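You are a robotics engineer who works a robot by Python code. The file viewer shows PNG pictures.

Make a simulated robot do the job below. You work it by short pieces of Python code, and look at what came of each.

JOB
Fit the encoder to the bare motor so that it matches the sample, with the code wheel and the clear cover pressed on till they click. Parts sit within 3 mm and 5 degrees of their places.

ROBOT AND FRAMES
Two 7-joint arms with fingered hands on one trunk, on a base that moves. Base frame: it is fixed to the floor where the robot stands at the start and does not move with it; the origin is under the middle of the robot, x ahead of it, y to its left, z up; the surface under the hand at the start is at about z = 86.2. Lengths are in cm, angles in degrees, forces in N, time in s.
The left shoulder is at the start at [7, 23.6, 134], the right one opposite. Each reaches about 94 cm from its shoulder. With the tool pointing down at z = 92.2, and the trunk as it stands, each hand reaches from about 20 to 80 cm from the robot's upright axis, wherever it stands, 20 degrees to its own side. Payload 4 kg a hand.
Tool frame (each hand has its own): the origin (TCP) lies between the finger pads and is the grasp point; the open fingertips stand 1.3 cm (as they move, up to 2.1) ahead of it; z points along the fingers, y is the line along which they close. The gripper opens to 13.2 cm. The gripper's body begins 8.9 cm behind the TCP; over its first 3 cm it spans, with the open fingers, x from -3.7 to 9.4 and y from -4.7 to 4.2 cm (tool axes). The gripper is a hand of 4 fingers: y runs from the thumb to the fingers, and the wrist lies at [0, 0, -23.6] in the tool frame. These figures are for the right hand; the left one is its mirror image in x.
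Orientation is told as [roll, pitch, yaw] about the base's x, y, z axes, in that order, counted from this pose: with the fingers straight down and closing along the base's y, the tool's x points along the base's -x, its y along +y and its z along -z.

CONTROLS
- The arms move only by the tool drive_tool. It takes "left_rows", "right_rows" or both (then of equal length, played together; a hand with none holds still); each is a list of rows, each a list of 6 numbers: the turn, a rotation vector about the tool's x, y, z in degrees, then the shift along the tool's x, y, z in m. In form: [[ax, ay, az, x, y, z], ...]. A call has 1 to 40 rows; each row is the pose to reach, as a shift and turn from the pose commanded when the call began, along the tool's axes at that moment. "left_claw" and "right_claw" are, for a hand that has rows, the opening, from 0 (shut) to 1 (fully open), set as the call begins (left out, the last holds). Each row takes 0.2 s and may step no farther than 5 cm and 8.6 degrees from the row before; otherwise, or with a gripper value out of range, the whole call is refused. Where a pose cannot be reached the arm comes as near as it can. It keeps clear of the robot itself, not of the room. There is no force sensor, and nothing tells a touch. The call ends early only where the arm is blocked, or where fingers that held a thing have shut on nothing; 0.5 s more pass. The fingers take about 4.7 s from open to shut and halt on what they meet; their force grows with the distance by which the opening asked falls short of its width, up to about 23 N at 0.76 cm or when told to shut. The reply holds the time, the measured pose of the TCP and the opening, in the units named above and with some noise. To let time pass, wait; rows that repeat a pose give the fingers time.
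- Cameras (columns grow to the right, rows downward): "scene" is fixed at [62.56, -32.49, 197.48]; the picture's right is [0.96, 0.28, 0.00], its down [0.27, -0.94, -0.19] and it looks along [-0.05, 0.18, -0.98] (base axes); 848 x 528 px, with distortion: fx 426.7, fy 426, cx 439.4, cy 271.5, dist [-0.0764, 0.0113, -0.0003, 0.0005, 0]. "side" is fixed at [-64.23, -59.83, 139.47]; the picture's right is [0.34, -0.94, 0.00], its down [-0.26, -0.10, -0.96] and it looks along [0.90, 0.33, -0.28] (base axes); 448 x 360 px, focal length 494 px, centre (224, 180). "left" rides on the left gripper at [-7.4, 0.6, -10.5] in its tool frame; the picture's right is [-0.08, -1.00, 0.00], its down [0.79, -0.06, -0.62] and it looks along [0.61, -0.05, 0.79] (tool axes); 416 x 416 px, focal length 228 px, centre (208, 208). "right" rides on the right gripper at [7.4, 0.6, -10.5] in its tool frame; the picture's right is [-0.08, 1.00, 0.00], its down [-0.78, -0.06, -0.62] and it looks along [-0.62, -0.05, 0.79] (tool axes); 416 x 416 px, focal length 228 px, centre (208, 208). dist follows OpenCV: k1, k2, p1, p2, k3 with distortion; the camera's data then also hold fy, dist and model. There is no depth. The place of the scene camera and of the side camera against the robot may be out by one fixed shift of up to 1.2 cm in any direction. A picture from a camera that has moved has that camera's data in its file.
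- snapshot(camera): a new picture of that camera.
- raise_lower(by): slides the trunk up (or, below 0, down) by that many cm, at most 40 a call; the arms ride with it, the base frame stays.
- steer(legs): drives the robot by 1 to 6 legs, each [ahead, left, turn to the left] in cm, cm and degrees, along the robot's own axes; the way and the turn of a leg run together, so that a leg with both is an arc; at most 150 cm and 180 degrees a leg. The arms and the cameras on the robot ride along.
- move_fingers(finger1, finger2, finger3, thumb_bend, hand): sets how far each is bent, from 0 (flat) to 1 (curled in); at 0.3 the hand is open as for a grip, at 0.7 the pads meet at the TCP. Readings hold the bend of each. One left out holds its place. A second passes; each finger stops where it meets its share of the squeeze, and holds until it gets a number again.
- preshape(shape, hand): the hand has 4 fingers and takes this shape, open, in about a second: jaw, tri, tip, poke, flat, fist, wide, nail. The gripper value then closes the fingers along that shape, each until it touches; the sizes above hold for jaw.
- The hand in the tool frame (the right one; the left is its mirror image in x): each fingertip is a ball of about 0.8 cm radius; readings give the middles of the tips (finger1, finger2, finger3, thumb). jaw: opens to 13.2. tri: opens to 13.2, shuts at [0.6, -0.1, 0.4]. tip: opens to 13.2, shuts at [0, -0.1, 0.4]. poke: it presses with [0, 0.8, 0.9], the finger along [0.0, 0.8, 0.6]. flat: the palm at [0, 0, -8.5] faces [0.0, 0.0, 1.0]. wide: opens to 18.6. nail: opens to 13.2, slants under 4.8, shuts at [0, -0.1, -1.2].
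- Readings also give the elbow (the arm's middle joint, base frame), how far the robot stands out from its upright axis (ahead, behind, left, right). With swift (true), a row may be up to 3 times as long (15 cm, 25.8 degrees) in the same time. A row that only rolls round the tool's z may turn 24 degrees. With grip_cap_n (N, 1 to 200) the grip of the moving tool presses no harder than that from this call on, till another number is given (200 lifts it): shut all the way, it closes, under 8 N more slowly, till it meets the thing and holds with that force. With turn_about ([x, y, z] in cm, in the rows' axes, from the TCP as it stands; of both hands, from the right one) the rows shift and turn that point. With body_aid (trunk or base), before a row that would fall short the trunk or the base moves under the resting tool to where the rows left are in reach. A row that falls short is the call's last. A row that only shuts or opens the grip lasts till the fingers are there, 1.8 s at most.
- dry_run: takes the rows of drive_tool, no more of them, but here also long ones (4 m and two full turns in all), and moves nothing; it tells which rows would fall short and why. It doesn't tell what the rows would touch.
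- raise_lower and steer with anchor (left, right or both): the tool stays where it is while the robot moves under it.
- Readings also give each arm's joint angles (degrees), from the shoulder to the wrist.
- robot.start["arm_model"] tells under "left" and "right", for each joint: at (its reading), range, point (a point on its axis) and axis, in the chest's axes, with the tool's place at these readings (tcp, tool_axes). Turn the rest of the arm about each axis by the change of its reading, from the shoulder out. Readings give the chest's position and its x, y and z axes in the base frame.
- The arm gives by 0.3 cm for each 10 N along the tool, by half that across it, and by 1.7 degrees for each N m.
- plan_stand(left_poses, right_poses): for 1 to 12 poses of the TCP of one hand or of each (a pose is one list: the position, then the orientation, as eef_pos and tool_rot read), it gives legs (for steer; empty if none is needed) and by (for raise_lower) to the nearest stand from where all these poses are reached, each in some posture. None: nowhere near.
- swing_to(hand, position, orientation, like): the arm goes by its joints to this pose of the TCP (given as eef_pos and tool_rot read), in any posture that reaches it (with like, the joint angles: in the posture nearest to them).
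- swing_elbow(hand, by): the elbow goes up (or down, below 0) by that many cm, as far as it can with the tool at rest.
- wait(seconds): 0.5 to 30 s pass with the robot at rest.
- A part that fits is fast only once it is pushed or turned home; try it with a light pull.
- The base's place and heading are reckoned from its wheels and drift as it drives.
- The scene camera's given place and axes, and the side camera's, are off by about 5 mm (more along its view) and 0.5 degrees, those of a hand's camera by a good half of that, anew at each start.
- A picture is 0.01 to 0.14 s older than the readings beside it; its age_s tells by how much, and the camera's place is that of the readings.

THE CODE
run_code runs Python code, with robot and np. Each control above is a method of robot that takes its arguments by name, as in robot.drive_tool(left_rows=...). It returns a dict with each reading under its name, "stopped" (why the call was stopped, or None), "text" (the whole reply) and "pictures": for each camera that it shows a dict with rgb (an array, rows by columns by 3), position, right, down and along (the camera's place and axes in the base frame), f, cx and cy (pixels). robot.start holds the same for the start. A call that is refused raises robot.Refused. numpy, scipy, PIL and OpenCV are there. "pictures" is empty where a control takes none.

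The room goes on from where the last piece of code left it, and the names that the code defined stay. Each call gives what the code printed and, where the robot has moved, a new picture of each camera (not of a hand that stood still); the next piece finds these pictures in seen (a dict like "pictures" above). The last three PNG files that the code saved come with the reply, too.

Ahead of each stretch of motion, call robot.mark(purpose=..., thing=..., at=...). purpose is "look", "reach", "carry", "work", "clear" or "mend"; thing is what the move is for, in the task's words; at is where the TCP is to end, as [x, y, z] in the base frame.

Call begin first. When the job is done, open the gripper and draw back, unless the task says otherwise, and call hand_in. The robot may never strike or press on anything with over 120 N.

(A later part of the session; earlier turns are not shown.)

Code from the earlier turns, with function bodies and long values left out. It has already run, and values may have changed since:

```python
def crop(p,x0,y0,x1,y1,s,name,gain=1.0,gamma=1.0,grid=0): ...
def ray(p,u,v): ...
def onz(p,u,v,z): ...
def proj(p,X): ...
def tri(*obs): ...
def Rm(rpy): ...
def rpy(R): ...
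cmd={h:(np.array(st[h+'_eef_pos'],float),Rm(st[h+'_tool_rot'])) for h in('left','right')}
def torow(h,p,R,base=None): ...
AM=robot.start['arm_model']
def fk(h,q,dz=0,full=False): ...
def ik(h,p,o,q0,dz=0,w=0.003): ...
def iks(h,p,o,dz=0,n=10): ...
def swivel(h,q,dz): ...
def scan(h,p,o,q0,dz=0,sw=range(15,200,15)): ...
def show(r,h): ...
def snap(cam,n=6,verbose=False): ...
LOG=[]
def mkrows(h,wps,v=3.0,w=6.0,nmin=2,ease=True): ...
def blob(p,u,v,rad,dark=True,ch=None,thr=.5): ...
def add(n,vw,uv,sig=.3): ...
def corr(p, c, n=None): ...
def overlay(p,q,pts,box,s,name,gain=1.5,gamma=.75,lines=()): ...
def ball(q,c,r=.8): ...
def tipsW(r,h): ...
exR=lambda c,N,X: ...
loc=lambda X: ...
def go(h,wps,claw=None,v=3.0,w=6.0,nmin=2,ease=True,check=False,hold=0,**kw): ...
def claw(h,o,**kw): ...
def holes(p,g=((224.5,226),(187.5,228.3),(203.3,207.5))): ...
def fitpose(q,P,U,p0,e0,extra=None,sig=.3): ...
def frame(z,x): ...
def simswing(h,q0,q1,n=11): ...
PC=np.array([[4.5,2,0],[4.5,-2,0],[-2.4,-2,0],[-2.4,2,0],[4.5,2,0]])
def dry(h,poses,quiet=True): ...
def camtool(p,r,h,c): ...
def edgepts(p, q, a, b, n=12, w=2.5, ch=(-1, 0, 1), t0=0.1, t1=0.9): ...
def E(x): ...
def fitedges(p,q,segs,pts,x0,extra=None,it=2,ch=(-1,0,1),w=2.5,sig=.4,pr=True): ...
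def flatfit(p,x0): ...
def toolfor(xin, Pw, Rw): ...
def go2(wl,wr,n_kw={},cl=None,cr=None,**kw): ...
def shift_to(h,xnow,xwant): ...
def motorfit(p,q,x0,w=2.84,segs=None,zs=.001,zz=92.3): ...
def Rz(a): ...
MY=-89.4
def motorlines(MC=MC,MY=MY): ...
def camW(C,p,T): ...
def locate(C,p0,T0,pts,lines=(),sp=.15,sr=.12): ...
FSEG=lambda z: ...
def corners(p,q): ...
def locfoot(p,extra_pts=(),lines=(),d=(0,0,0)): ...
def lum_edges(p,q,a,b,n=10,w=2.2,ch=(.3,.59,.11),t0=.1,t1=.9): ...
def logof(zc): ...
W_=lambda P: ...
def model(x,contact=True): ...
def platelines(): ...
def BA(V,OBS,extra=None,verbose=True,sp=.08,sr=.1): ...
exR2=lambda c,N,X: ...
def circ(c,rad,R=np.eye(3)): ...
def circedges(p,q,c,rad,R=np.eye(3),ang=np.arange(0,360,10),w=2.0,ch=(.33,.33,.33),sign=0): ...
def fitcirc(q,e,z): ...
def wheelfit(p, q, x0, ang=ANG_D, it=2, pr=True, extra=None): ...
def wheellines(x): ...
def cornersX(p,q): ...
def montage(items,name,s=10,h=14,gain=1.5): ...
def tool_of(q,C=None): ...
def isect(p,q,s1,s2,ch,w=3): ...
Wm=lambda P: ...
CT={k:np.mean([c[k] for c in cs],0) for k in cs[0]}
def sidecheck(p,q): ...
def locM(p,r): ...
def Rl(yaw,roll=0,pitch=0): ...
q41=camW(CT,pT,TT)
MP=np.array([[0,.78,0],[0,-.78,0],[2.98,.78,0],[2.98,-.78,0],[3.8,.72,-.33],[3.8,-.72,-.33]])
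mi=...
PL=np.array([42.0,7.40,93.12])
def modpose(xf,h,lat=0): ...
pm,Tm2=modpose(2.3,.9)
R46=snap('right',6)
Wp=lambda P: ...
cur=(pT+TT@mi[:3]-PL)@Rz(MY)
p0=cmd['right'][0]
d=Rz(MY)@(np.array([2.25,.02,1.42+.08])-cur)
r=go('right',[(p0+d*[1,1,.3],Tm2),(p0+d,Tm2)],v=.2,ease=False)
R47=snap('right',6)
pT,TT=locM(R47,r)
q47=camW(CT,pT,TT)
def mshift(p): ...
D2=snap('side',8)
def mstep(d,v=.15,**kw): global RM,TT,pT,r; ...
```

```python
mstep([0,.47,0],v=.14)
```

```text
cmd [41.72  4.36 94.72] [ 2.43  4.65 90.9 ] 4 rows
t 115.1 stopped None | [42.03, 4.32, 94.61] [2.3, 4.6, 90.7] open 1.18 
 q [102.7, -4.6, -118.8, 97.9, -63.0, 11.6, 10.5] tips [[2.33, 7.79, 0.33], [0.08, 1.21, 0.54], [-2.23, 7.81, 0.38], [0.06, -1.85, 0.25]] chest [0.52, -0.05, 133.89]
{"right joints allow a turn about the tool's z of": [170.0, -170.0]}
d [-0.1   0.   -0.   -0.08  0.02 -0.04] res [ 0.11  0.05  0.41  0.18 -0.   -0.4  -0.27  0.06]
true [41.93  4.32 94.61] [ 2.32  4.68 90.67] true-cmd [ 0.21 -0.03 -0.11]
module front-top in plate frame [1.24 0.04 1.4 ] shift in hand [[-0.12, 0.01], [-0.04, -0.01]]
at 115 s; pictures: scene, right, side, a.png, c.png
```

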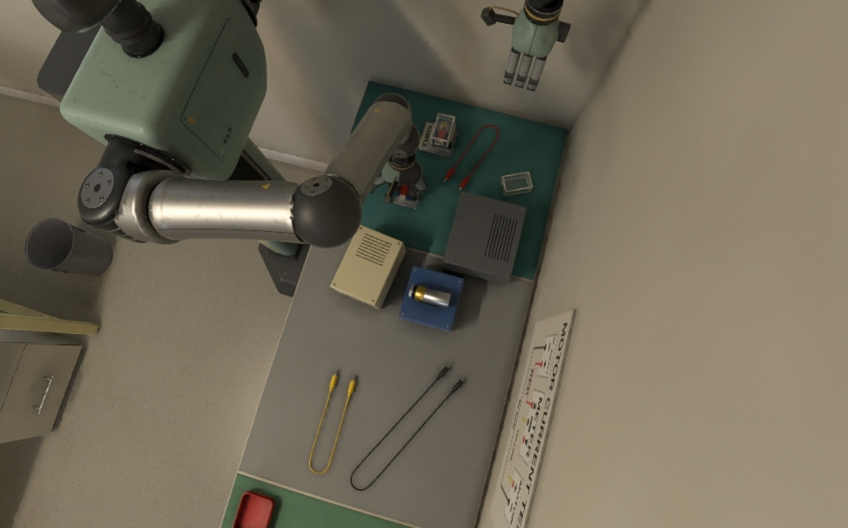

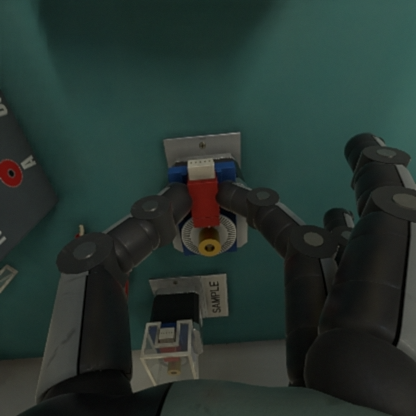

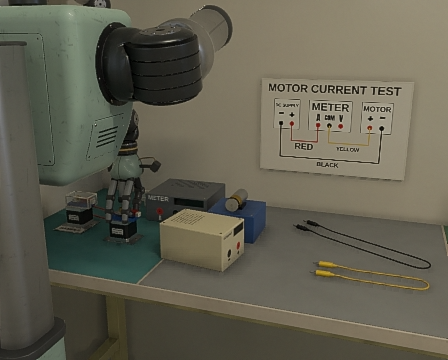

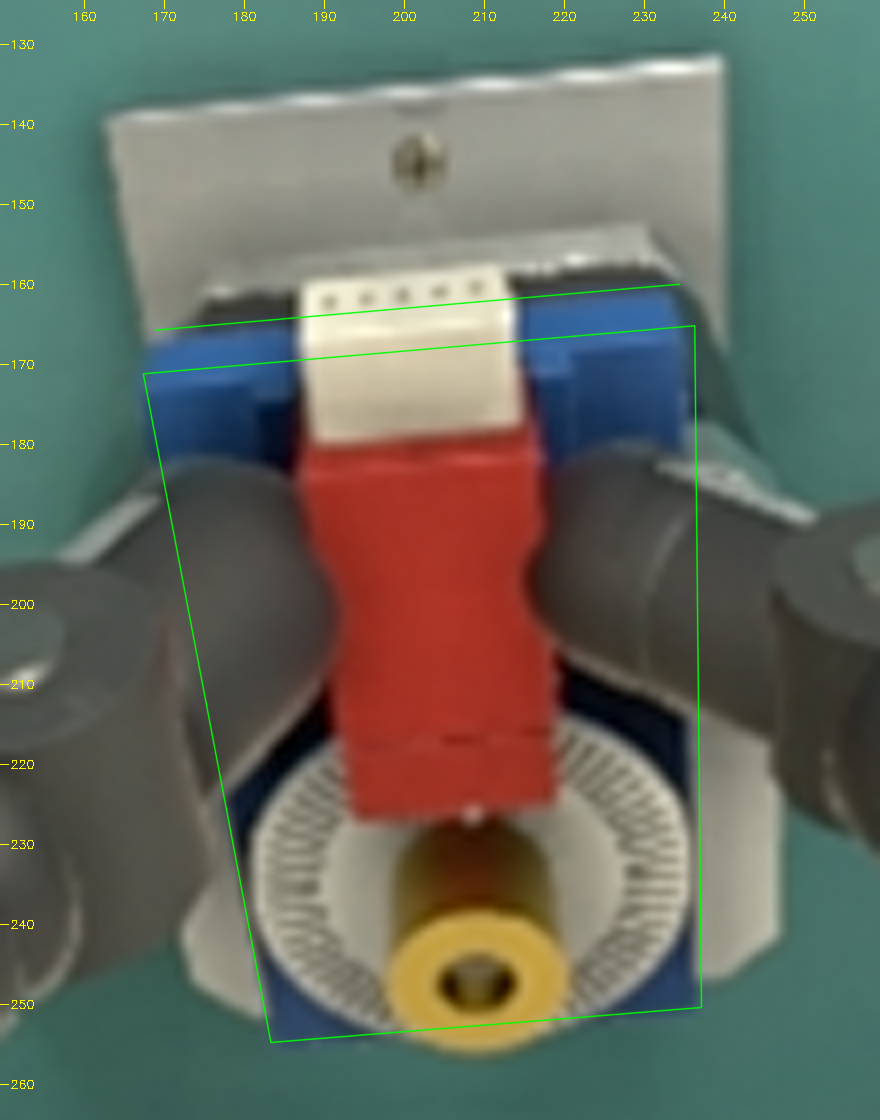

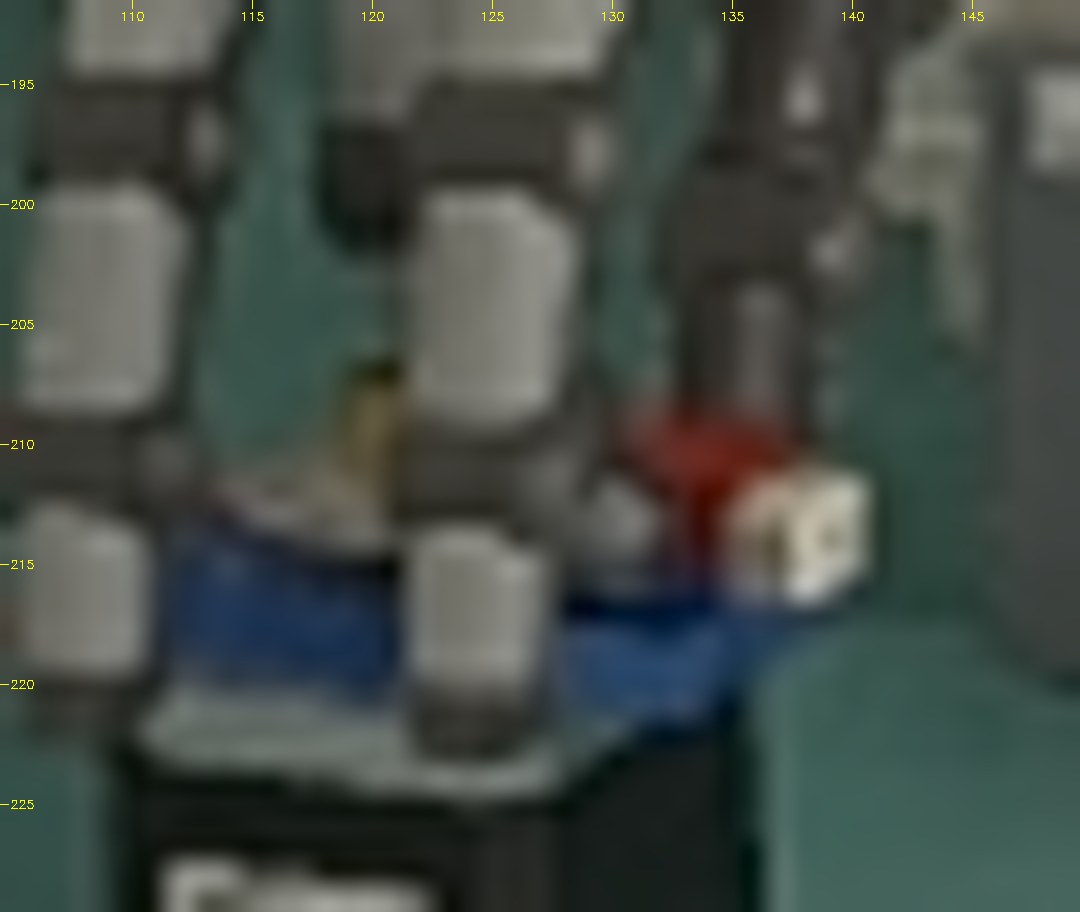

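```python
mstep([0,.16,0],v=.1)
```

```text
cmd [41.72  4.52 94.72] [ 2.43  4.65 90.9 ] 2 rows
t 115.5 stopped None | [42.06, 4.36, 94.63] [2.3, 4.8, 90.5] open 1.18 
 q [102.7, -4.8, -118.8, 97.7, -63.1, 11.8, 10.4] tips [[2.33, 7.79, 0.33], [0.08, 1.21, 0.54], [-2.23, 7.81, 0.38], [0.06, -1.85, 0.25]] chest [0.5, -0.08, 133.89]
{"right joints allow a turn about the tool's z of": [170.0, -170.0]}
d [-0.09  0.05 -0.02 -0.09 -0.01  0.04] res [ 0.25  0.13  0.15  0.    0.15 -0.42 -0.28  0.21]
true [41.97  4.41 94.61] [ 2.29  4.89 90.54] true-cmd [ 0.25 -0.11 -0.11]
module front-top in plate frame [1.16 0.08 1.4 ] shift in hand [[-0.16, -0.11], [0.02, -0.17]]
at 116 s; pictures: scene, side, a.png, c.png
```

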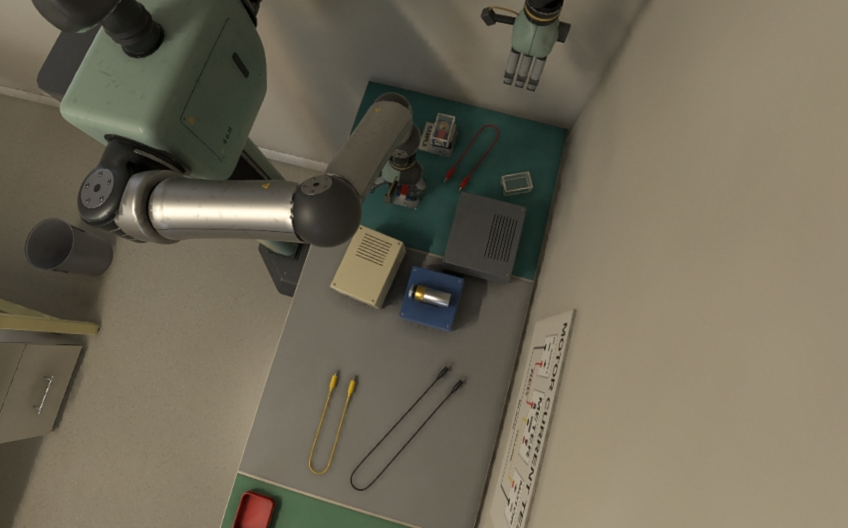

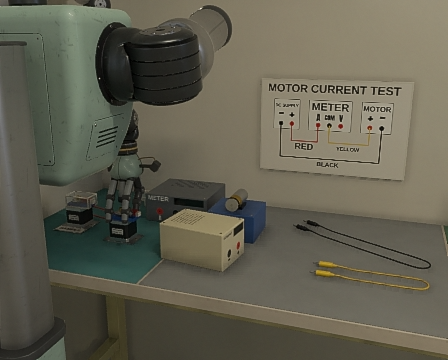

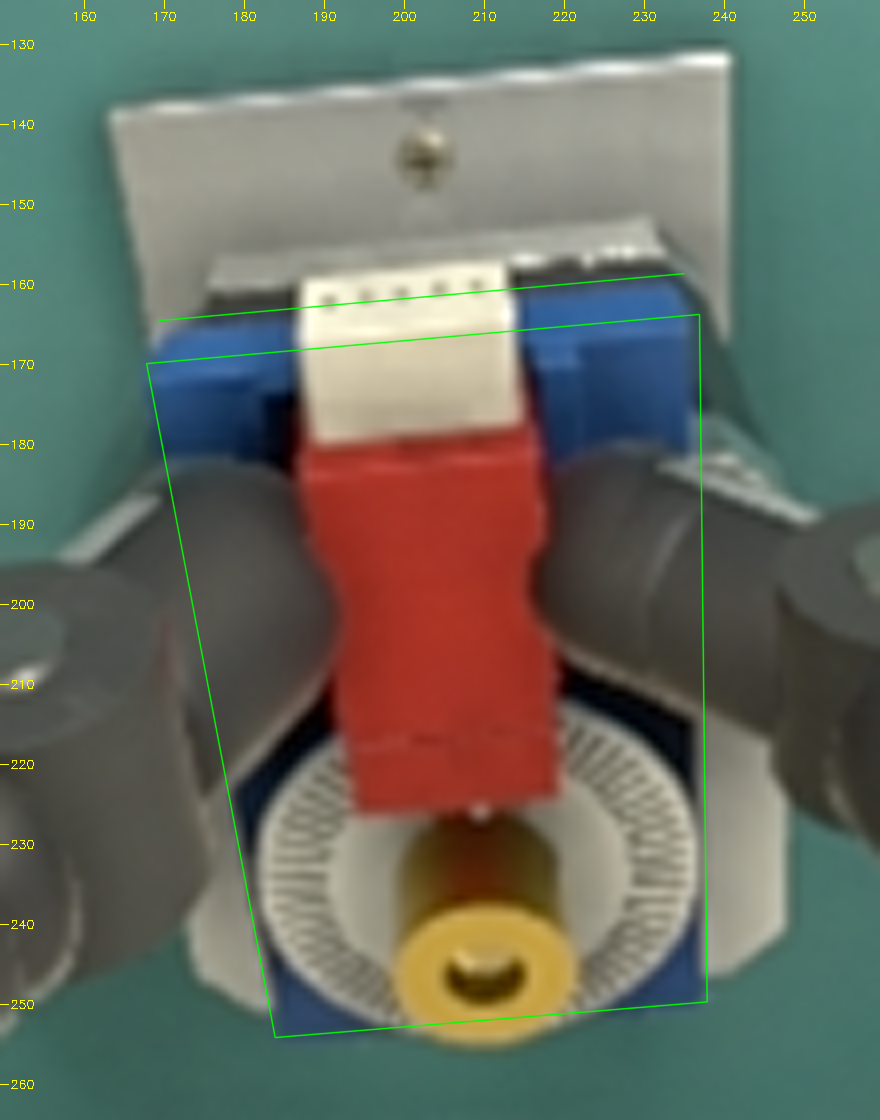

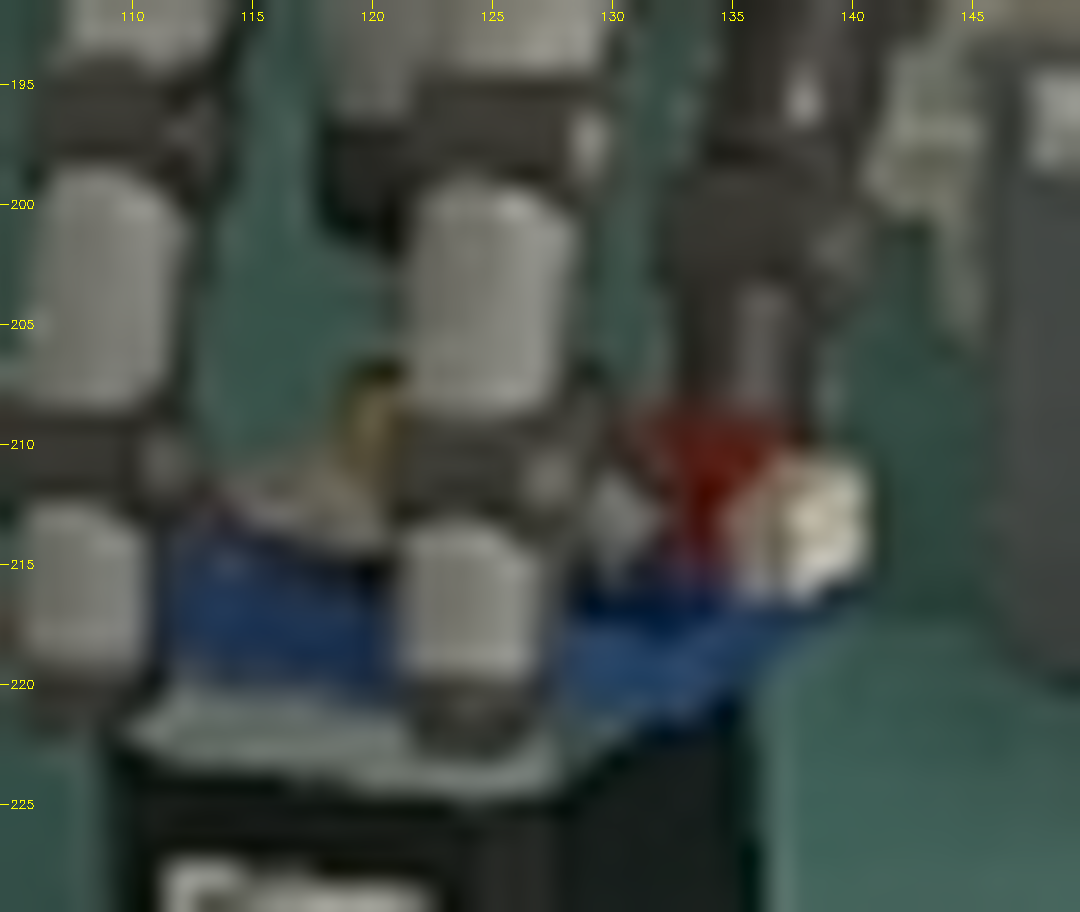

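```python
robot.mark(purpose='clear',thing='red encoder reader',at=[41.7,4.4,99])
r=go('right',[(cmd['right'][0]+[0,-.12,0],Tm2)],claw=3.2,nmin=1,hold=3)
r=go('right',[([41.7,4.4,99],Tm2)],v=1.3)
R48=snap('right',6); r48=r; pT,TT=locM(R48,r); q48=camW(CT,pT,TT)
overlay(R48,q48,[],(160,110,255,215),10,'a.png',1.8,.85,[Wp(PC*[4.4/4.5,1,1]),Wp(np.r_[MP[[0,1,3,2,0]]]+[1.3,.04,1.42])])
crop(R48,135,240,225,345,10,'b.png',1.8,.85,10)
D2=snap('side',8); crop(D2,58,185,150,235,13,'c.png',1.3,.8,5)
```

```text
cmd [41.72  4.4  94.72] [ 2.43  4.65 90.9 ] 4 rows
t 116.8 stopped None | [41.85, 4.51, 94.64] [2.3, 4.7, 90.6] open 3.32 
 q [102.6, -4.7, -118.8, 97.8, -63.0, 11.5, 10.5] tips [[2.25, 9.41, -0.48], [0.05, 2.38, 0.54], [-2.23, 9.51, -0.57], [-0.03, -2.85, 0.26]] chest [0.57, 0.11, 133.93]
{"right joints allow a turn about the tool's z of": [170.0, -170.0]}
cmd [41.7  4.4 99. ] [ 2.43  4.65 90.9 ] 6 rows
t 118.4 stopped None | [41.98, 4.52, 98.96] [2.3, 4.7, 90.6] open 3.19 
 q [106.8, -3.1, -115.0, 100.4, -65.8, 15.0, 11.4] tips [[2.3, 10.14, -1.19], [0.05, 2.38, 0.54], [-2.37, 10.11, -1.18], [0.01, -2.62, 0.32]] chest [0.55, 0.1, 133.93]
{"right joints allow a turn about the tool's z of": [160.0, -190.0]}
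d [-0.03 -0.03 -0.07 -0.01  0.04 -0.04] res [-0.02 -0.01  0.05 -0.04 -0.24 -0.03  0.2  -0.07]
true [41.95  4.49 98.89] [ 2.34  4.71 90.56] true-cmd [ 0.25  0.09 -0.11]
at 118 s; pictures: scene, right, side, a.png, b.png, c.png
```

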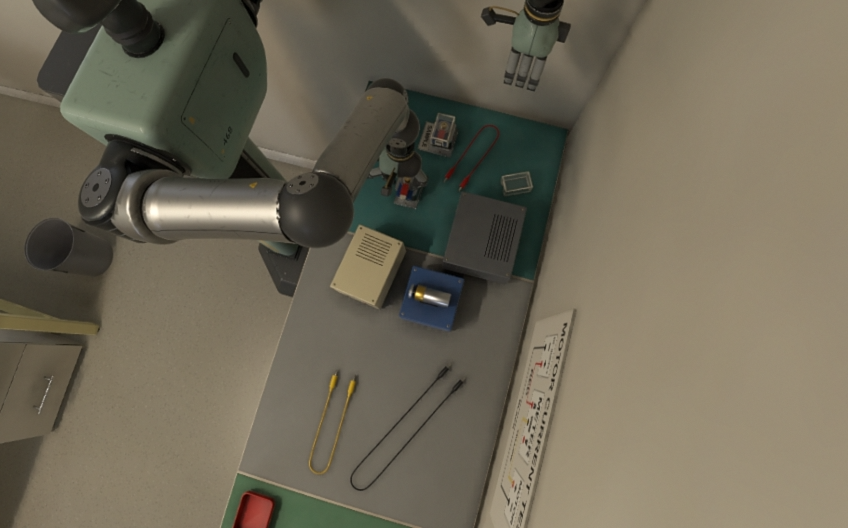

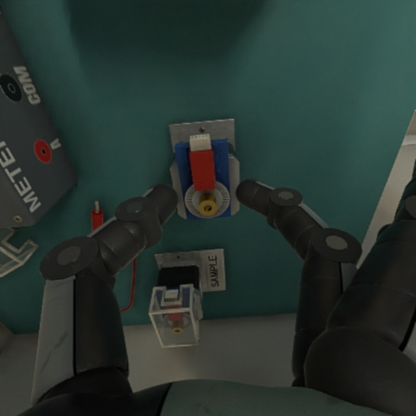

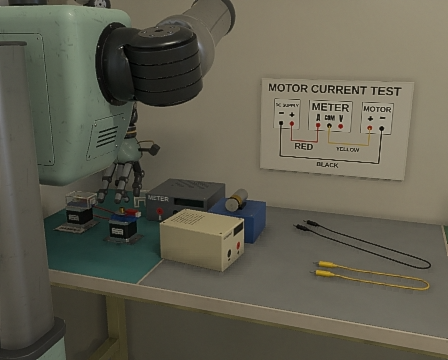

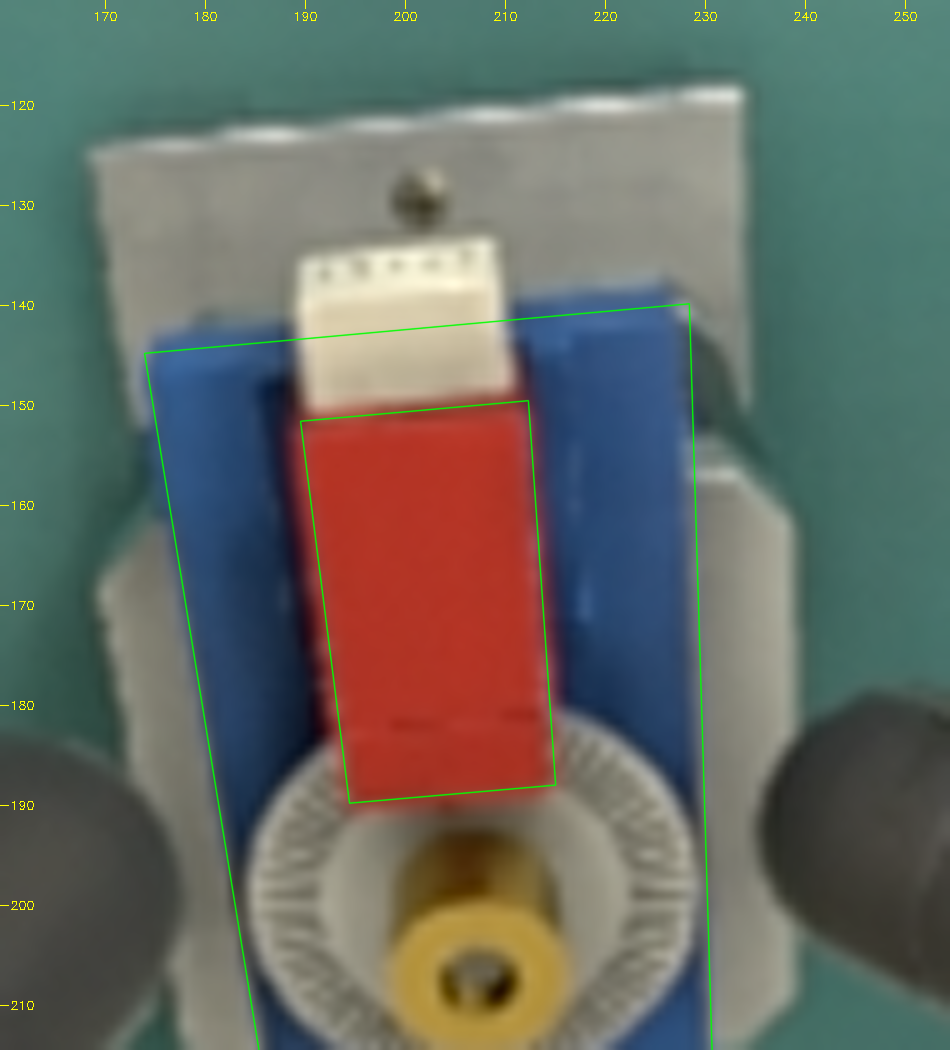

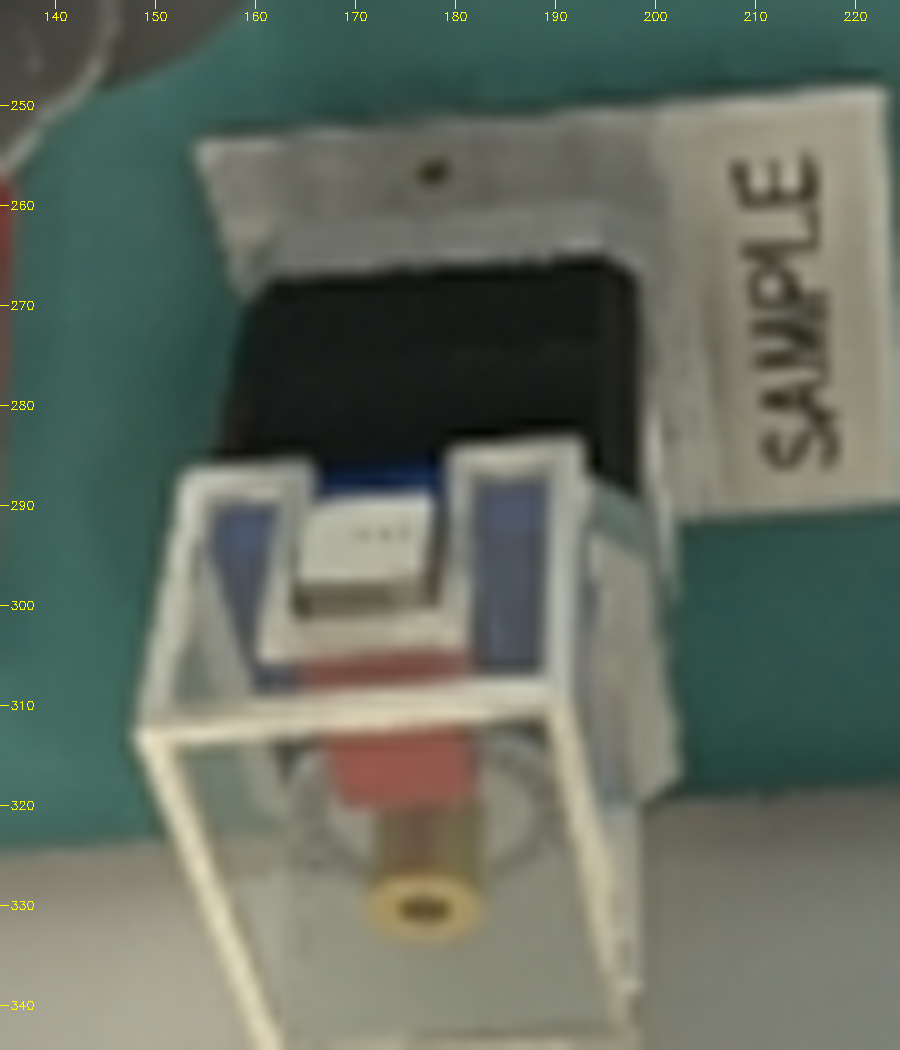

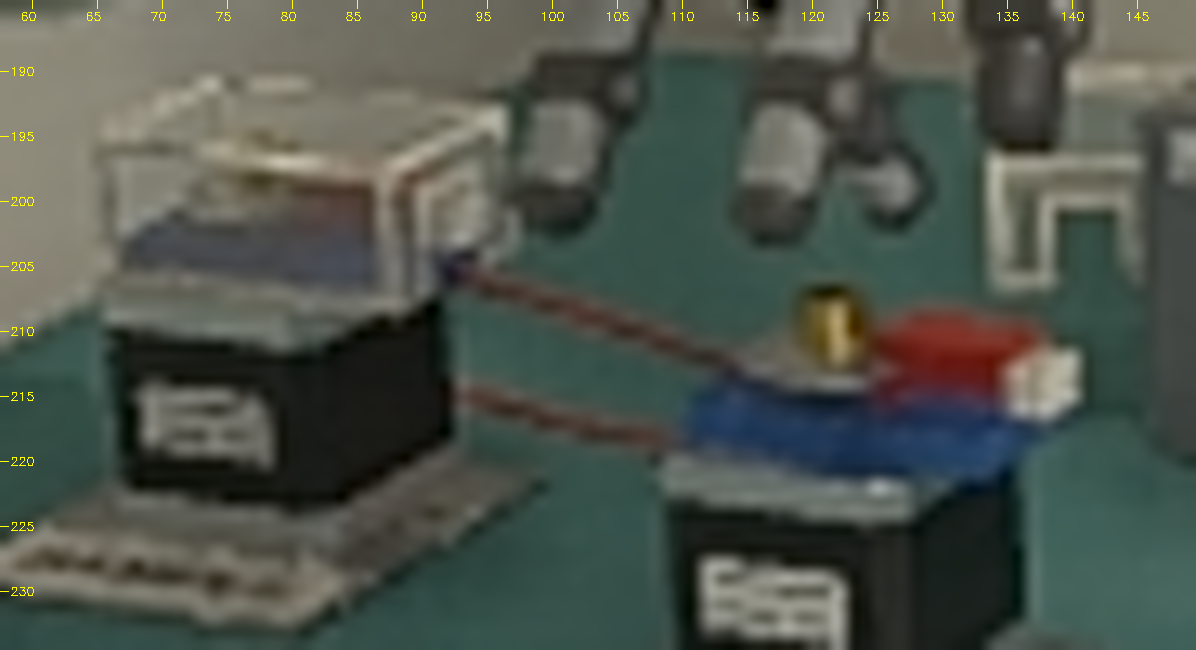

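```python
print(cmd)
S=snap('scene',8); L=snap('left',8); D=snap('side',4)
crop(S,330,60,560,260,4,'s.png')
crop(L,0,0,416,416,2,'l.png')
crop(D,0,0,448,360,2,'d.png')
```

```text
{'left': (array([ 63. ,  24.5, 123. ]), array([[ 1.  , -0.01,  0.  ],
       [-0.01, -1.  ,  0.  ],
       [ 0.  ,  0.  , -1.  ]])), 'right': (array([41.7,  4.4, 99. ]), array([[ 0.02, -1.  , -0.04],
       [-1.  , -0.01, -0.08],
       [ 0.08,  0.04, -1.  ]]))}
at 118 s; pictures: s.png, l.png, d.png
```

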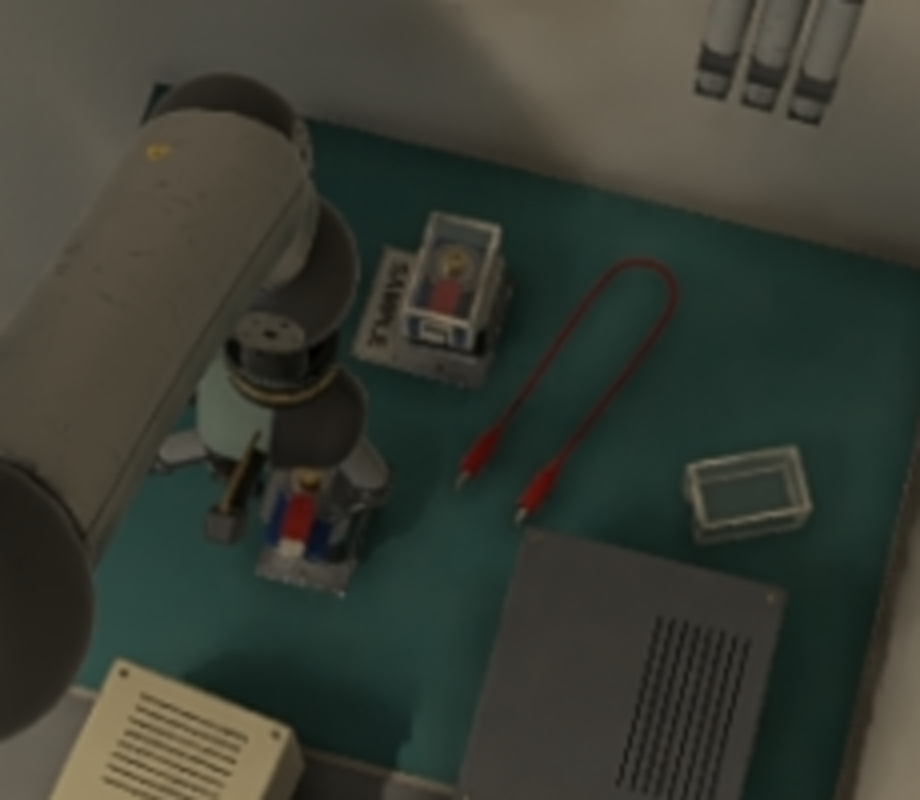

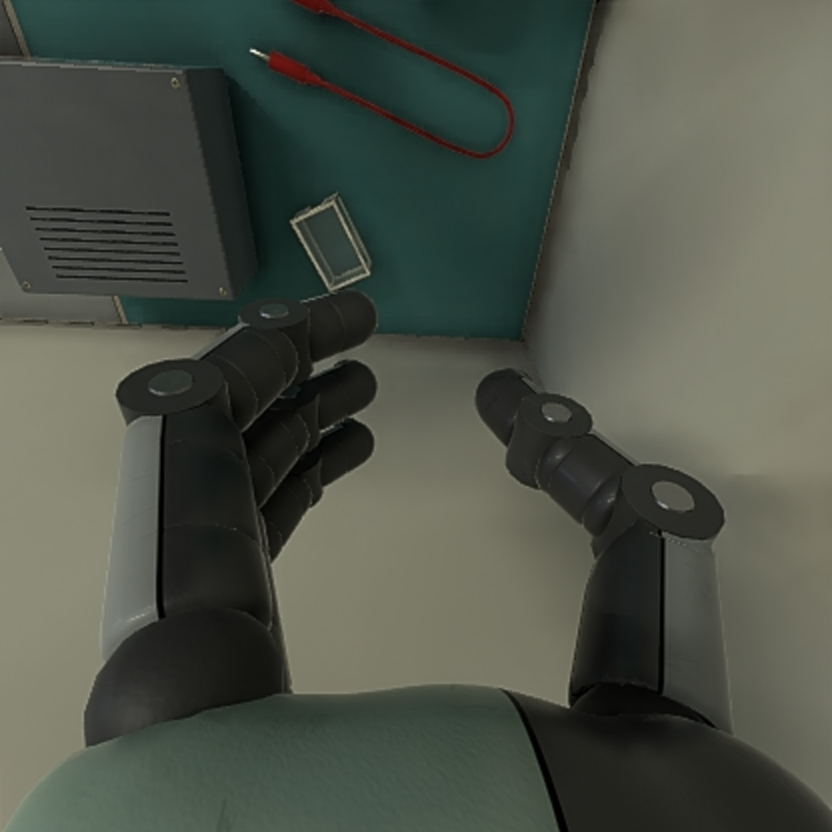

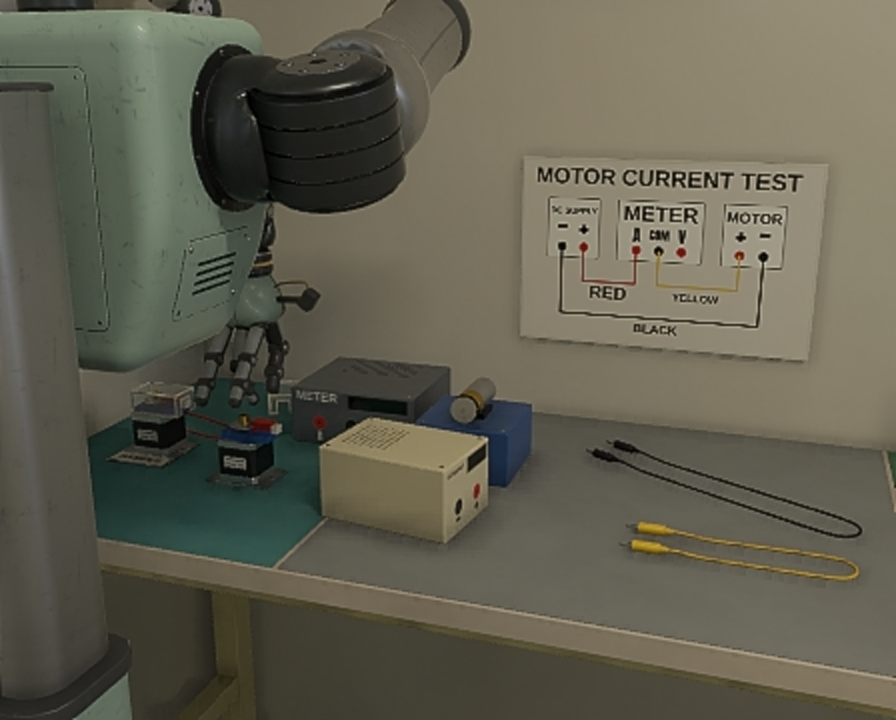

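```python
r=robot.snapshot(camera='right'); print({k:v for k,v in r.items() if k not in('pictures','text')})
print(AM['right']['range'])
```

```text
{'stopped': None, 'taken': ''}
[[-66.0, 170.0], [-23.0, 147.0], [-147.0, 147.0], [2.0, 144.0], [-84.0, 84.0], [-115.0, 115.0], [-172.0, 172.0]]
at 118 s; pictures: none, as the robot has not moved
```

```python
q0=np.array([107,-3,-115,100,-66,15,11.])
for lean in (0,10,15,20,25):
    for dz in (0,-8,-15):
        for dx in (0,6):
            q,e=ik('right',np.array([69.2-dx,17,88.5]),[0,-lean,26],q0,dz)
            print(lean,dz,dx,np.round(q),round(e,2),fk('right',q,dz,True)[2][[3,5]].round().tolist())
print(robot.plan_stand(right_poses=[[69.2,17,88.5,0,0,26],[42,6.4,94.5,0,0,90.6]])['text'])
print(robot.plan_stand(right_poses=[[69.2,17,88.5,0,-15,26],[42,6.4,94.5,0,-15,90.6]])['text'])
```

```text
0 0 0 [  88.  -23. -143.   34.  -39.   36.   54.] 8.33 [[38.0, -8.0, 130.0], [63.0, 9.0, 113.0]]
0 0 6 [  86.  -23. -128.   36.  -55.   24.   44.] 5.54 [[38.0, -8.0, 130.0], [59.0, 12.0, 113.0]]
0 -8 0 [  97.  -23. -142.   39.  -41.   42.   57.] 7.3 [[38.0, -8.0, 127.0], [64.0, 10.0, 112.0]]
0 -8 6 [  95.  -23. -128.   41.  -58.   31.   47.] 4.6 [[38.0, -8.0, 127.0], [60.0, 12.0, 112.0]]
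0 -15 0 [ 105.  -23. -144.   42.  -38.   49.   61.] 6.81 [[38.0, -8.0, 125.0], [64.0, 10.0, 112.0]]
0 -15 6 [ 105.  -23. -130.   45.  -57.   40.   52.] 4.21 [[38.0, -8.0, 125.0], [60.0, 13.0, 112.0]]
10 0 0 [  84.  -23. -134.   32.  -45.   23.   46.] 5.22 [[38.0, -8.0, 129.0], [61.0, 10.0, 112.0]]
10 0 6 [  79.  -23. -110.   29.  -62.    3.   30.] 2.3 [[37.0, -7.0, 127.0], [58.0, 13.0, 112.0]]
10 -8 0 [  94.  -23. -133.   36.  -49.   28.   48.] 4.15 [[38.0, -8.0, 126.0], [62.0, 11.0, 112.0]]
10 -8 6 [  90.  -23. -115.   36.  -64.   14.   39.] 1.36 [[38.0, -7.0, 125.0], [58.0, 14.0, 112.0]]
10 -15 0 [ 103.  -23. -134.   40.  -49.   35.   52.] 3.67 [[38.0, -8.0, 124.0], [63.0, 12.0, 112.0]]
10 -15 6 [ 100.  -23. -119.   41.  -65.   24.   44.] 1.0 [[38.0, -7.0, 123.0], [59.0, 14.0, 112.0]]
15 0 0 [  82.  -23. -129.   30.  -47.   16.   41.] 3.67 [[37.0, -8.0, 128.0], [61.0, 11.0, 111.0]]
15 0 6 [ 62. -21. -51.  26. -55. -53. -14.] 0.01 [[36.0, -9.0, 121.0], [58.0, 14.0, 111.0]]
15 -8 0 [  92.  -23. -128.   34.  -51.   21.   44.] 2.57 [[38.0, -8.0, 125.0], [62.0, 12.0, 111.0]]
15 -8 6 [  88.  -22. -107.   37.  -66.    3.   36.] 0.0 [[38.0, -8.0, 124.0], [58.0, 14.0, 111.0]]
15 -15 0 [ 101.  -23. -129.   38.  -52.   28.   48.] 2.09 [[38.0, -8.0, 123.0], [62.0, 12.0, 111.0]]
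15 -15 6 [  99.  -20. -113.   46.  -65.   14.   45.] 0.0 [[38.0, -9.0, 123.0], [58.0, 14.0, 111.0]]
20 0 0 [  79.  -23. -121.   27.  -48.    7.   34.] 2.13 [[37.0, -7.0, 127.0], [60.0, 12.0, 111.0]]
20 0 6 [ 67. -16. -79.  37. -60. -33.  12.] 0.0 [[37.0, -11.0, 122.0], [56.0, 13.0, 111.0]]
20 -8 0 [  89.  -23. -121.   32.  -54.   13.   39.] 0.99 [[38.0, -7.0, 124.0], [61.0, 13.0, 111.0]]
20 -8 6 [ 84. -15. -97.  48. -66. -12.  35.] 0.0 [[40.0, -12.0, 122.0], [56.0, 13.0, 111.0]]
20 -15 0 [  98.  -23. -123.   36.  -55.   21.   44.] 0.51 [[38.0, -8.0, 122.0], [62.0, 13.0, 111.0]]
20 -15 6 [  97.  -14. -106.   55.  -65.    2.   46.] 0.0 [[40.0, -12.0, 122.0], [56.0, 13.0, 111.0]]
25 0 0 [ 58. -19. -48.  29. -35. -51. -33.] 0.0 [[35.0, -10.0, 119.0], [60.0, 13.0, 110.0]]
25 0 6 [ 64. -10. -78.  48. -56. -38.  12.] 0.0 [[38.0, -14.0, 120.0], [54.0, 13.0, 110.0]]
25 -8 0 [ 80. -18. -91.  31. -59. -15.  19.] 0.0 [[39.0, -10.0, 121.0], [60.0, 13.0, 110.0]]
25 -8 6 [ 82. -10. -95.  57. -63. -21.  37.] 0.0 [[40.0, -15.0, 121.0], [54.0, 13.0, 110.0]]
25 -15 0 [ 90. -17. -97.  38. -64.  -6.  29.] 0.0 [[39.0, -10.0, 119.0], [60.0, 13.0, 110.0]]
25 -15 6 [  95.  -10. -103.   63.  -63.   -8.   48.] 0.0 [[41.0, -15.0, 121.0], [54.0, 13.0, 110.0]]
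legs: [[7.5, 0.0, 0.0], [0.0, 0.0, 30.0]]
by: -10.0
legs: [[22.5, 0.0, 0.0]]
by: 0.0
at 118 s; pictures: scene, side
```

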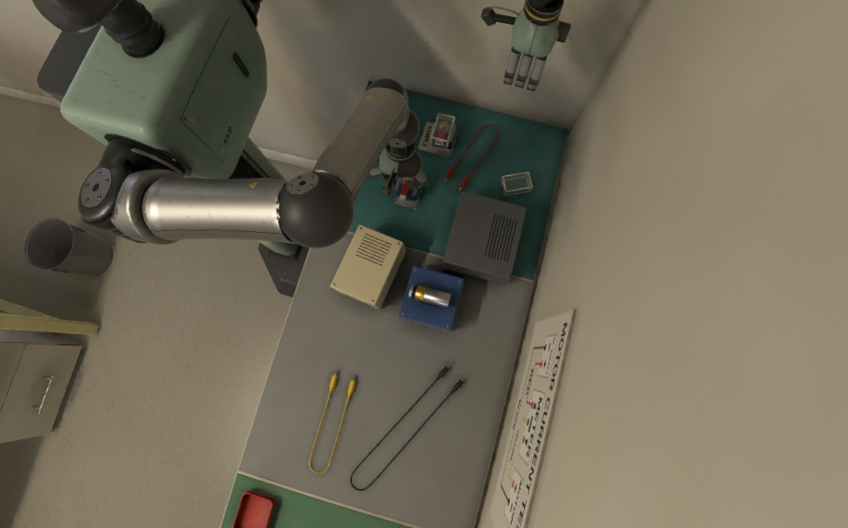

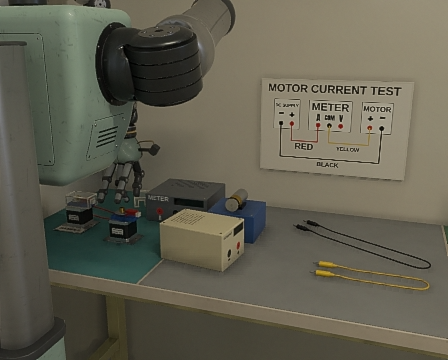

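```python
print({k:v for k,v in LOG[-1][2].items() if k!='text'})
for lean in (22,25,28,32):
    dry('right',[((43,6,103),(0,0,85)),((55,12,102),(0,-lean/2,50)),((66,16,96),(0,-lean,26)),((69.1,17,88.6),(0,-lean,26))])
    dry('right',[((42,6.4,100),(0,-lean,90.6)),((42,6.4,94),(0,-lean,90.6))])
crop(L,90,20,200,160,7,'l.png',1.5,.8,10)
crop(S,440,160,545,230,9,'s.png',1.6,.8,10)
crop(D,105,170,175,235,12,'d.png',1.6,.8,10)
```

```text
{'stopped': None, 'time_s': 118.4, 'left_eef_pos': [62.73, 24.67, 123.21], 'left_tool_rot': [0.0, -0.2, 179.2], 'left_opening': 2.97, 'left_shape': 'jaw', 'left_bend': [0.61, 0.61, 0.61, 0.61], 'left_fingertips': [[-2.3, 2.23, 0.51], [-0.03, 2.33, 0.57], [2.24, 2.3, 0.51], [0.02, -2.61, 0.43]], 'left_joint angles': [135.1, -15.6, 142.3, 74.1, 67.5, 51.1, 130.8], 'left_elbow': [32.73, 16.33, 156.6], 'right_eef_pos': [41.98, 4.52, 98.96], 'right_tool_rot': [2.3, 4.7, 90.6], 'right_opening': 3.19, 'right_shape': 'tip', 'right_bend': [0.02, 0.6, 0.02, 0.6], 'right_fingertips': [[2.3, 10.14, -1.19], [0.05, 2.38, 0.54], [-2.37, 10.11, -1.18], [0.01, -2.62, 0.32]], 'right_joint angles': [106.8, -3.1, -115.0, 100.4, -65.8, 15.0, 11.4], 'right_elbow': [40.59, -18.56, 142.65], "right joints allow a turn about the tool's z of": [160.0, -190.0], 'trunk travel left (down, up)': [-82.0, 12.0], 'robot x, y, heading': [-0.29, 0.01, 0.1], 'stands out': [68.3, 28.8, 35.2, 29.9], 'chest position': [0.55, 0.1, 133.93], 'chest axes': [[1.0, 0.0, -0.004], [0.0, 1.0, -0.0007], [0.004, 0.0007, 1.0]]}
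right [69.1 17.  88.6] right hand would fall short: row 4 (row 4: joint 2 at its end (1 is at the shoulder); short by 2.8 cm and 0.0 degrees; the last pose is in reach with the trunk moved by -5.0 cm; with body_aid the robo
right [42.   6.4 94. ] every row is in reach
right [69.1 17.  88.6] right hand would fall short: row 4 (row 4: joint 2 at its end (1 is at the shoulder); short by 0.9 cm and 0.0 degrees; another posture of the arm reaches the last pose; with body_aid the robot looks f
right [42.   6.4 94. ] every row is in reach
right [69.1 17.  88.6] every row is in reach
right [42.   6.4 94. ] every row is in reach
right [69.1 17.  88.6] every row is in reach
right [42.   6.4 94. ] every row is in reach
at 118 s; pictures: scene, side, l.png, s.png, d.png
```

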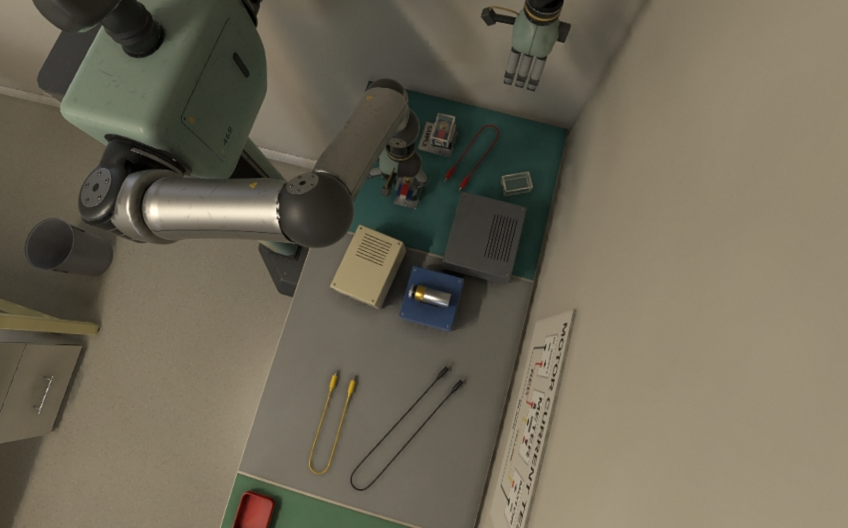

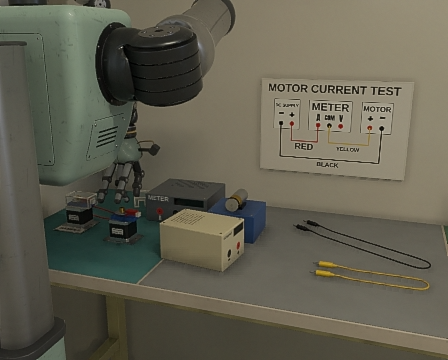

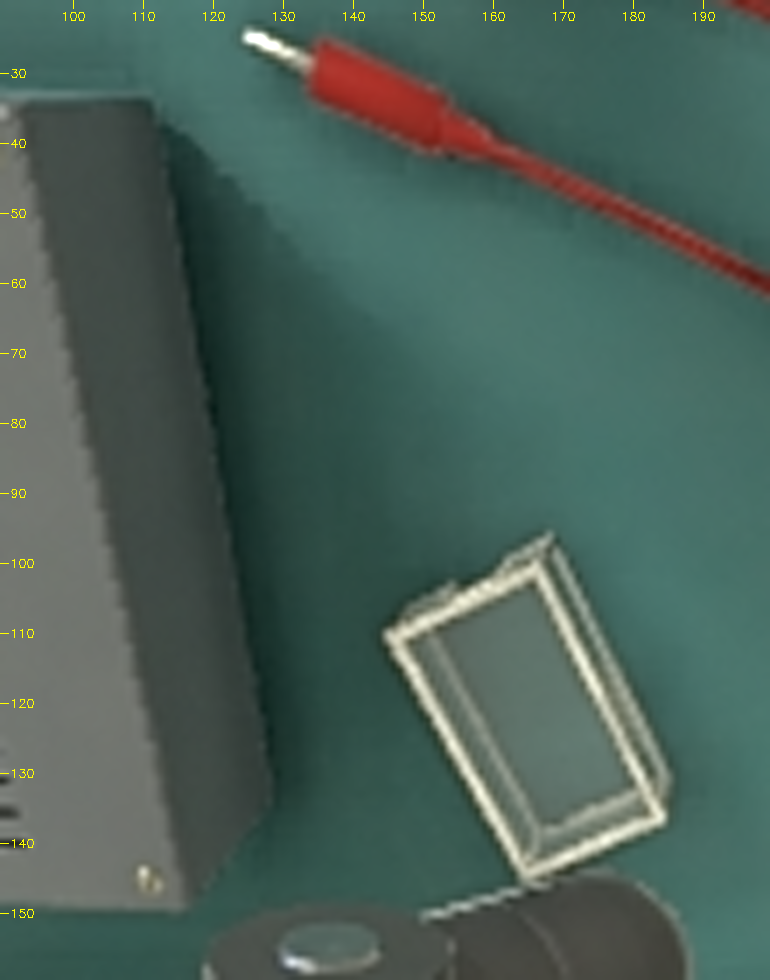

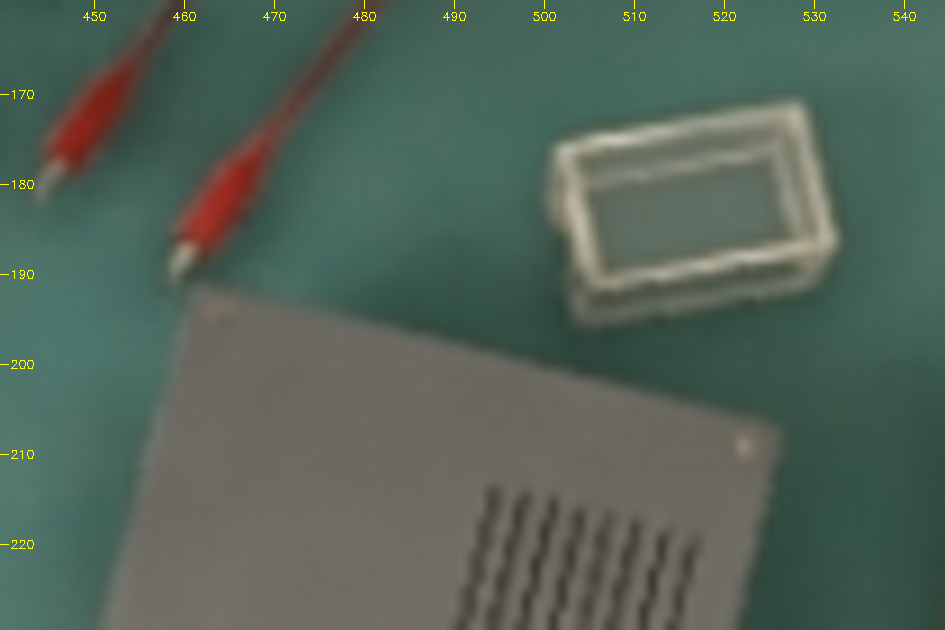

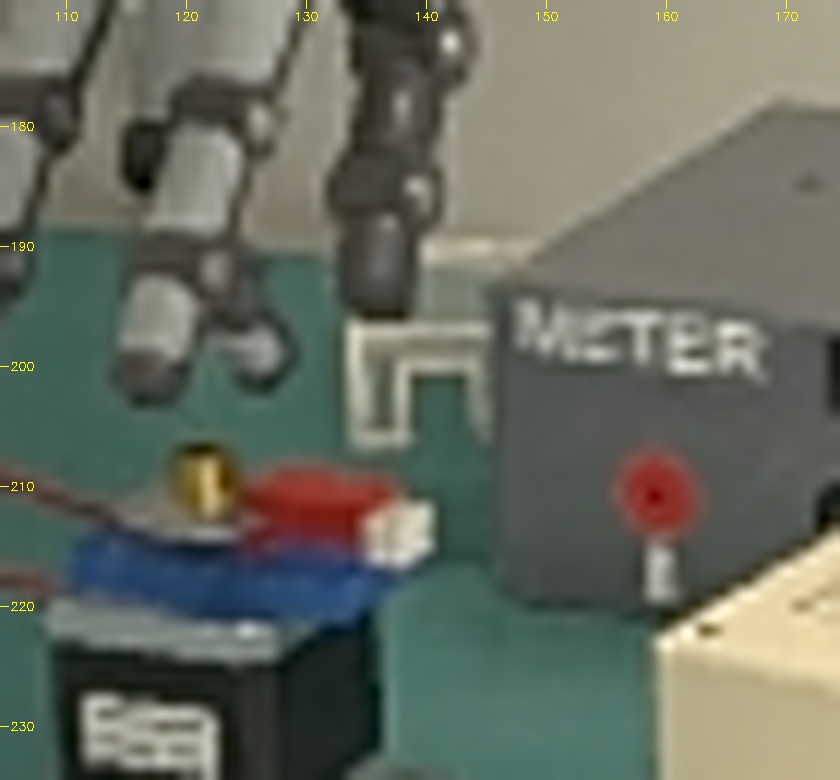

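```python
qL=corr(L,np.zeros(6)); qS=corr(S,np.zeros(6))
P={}
for n,a,b in [('mFL',(92.5,33.5),(460.5,190.5)),('mBL',(116.5,149.5),(526.5,207)),('cNL',(167,99.5),(501.3,175.5)),('cFL',(185,137),(528.6,170.8)),('cFR',(164.5,146),(532.6,186.7)),('cNR',(144,110),(505.2,192))]:
    P[n]=tri((qL,*a),(qS,*b)); print(n,P[n],onz(qL,*a,89.3 if n[0]=='c' else 94.5),onz(qS,*b,89.3 if n[0]=='c' else 94.5))
print('meter foot',onz(qL,111.5,34,86.2),onz(qL,128.5,134,86.2))
for rr in ([0,-29,26],[-8,-29,26]):
    T=Rm(rr); c=np.array([69.2,17,88.6])
    print(rr,[ (c+T@np.array(p)).round(1).tolist() for p in [(9.4,-1.2,-9.2),(9.4,-1.2,-12.5),(10.2,-1.2,-12),(8,-1.2,-13.5),(0,-6.8,-4),(0,-5,0.4),(4,-4.7,-9)]])
crop(S,470,0,590,100,8,'s.png',1.6,.8,10)
crop(D,90,110,180,210,9,'d.png',1.6,.8,10)
```

```text
mFL (array([56.6 ,  8.28, 93.76]), array([0.13, 0.13])) [56.7   8.59 94.5 ] [56.52  7.97 94.5 ]
mBL (array([73.82,  8.62, 93.95]), array([0.07, 0.07])) [73.49  8.81 94.5 ] [73.82  8.43 94.5 ]
cNL (array([65.72, 17.52, 88.87]), array([0.05, 0.05])) [65.66 17.59 89.3 ] [65.66 17.3  89.3 ]
cFL (array([72.47, 20.85, 89.11]), array([0.02, 0.02])) [72.38 20.85 89.3 ] [72.47 20.76 89.3 ]
cFR (array([74.61, 16.66, 89.12]), array([0.01, 0.01])) [74.53 16.68 89.3 ] [74.6  16.58 89.3 ]
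cNR (array([67.87, 13.16, 88.89]), array([0.01, 0.01])) [67.74 13.26 89.3 ] [67.86 12.99 89.3 ]
meter foot [56.87  8.41 86.2 ] [73.68  8.72 86.2 ]
[0, -29, 26] [[58.3, 10.4, 92.1], [56.9, 9.7, 95.0], [56.5, 9.5, 94.2], [57.6, 10.0, 96.5], [70.4, 10.0, 92.1], [71.6, 12.6, 88.3], [64.2, 9.3, 94.5]]
[-8, -29, 26] [[57.7, 11.5, 92.2], [56.1, 11.2, 95.0], [55.7, 11.0, 94.2], [56.7, 11.7, 96.6], [69.8, 10.4, 92.9], [71.3, 12.4, 88.9], [63.4, 10.4, 95.0]]
at 118 s; pictures: s.png, d.png
```

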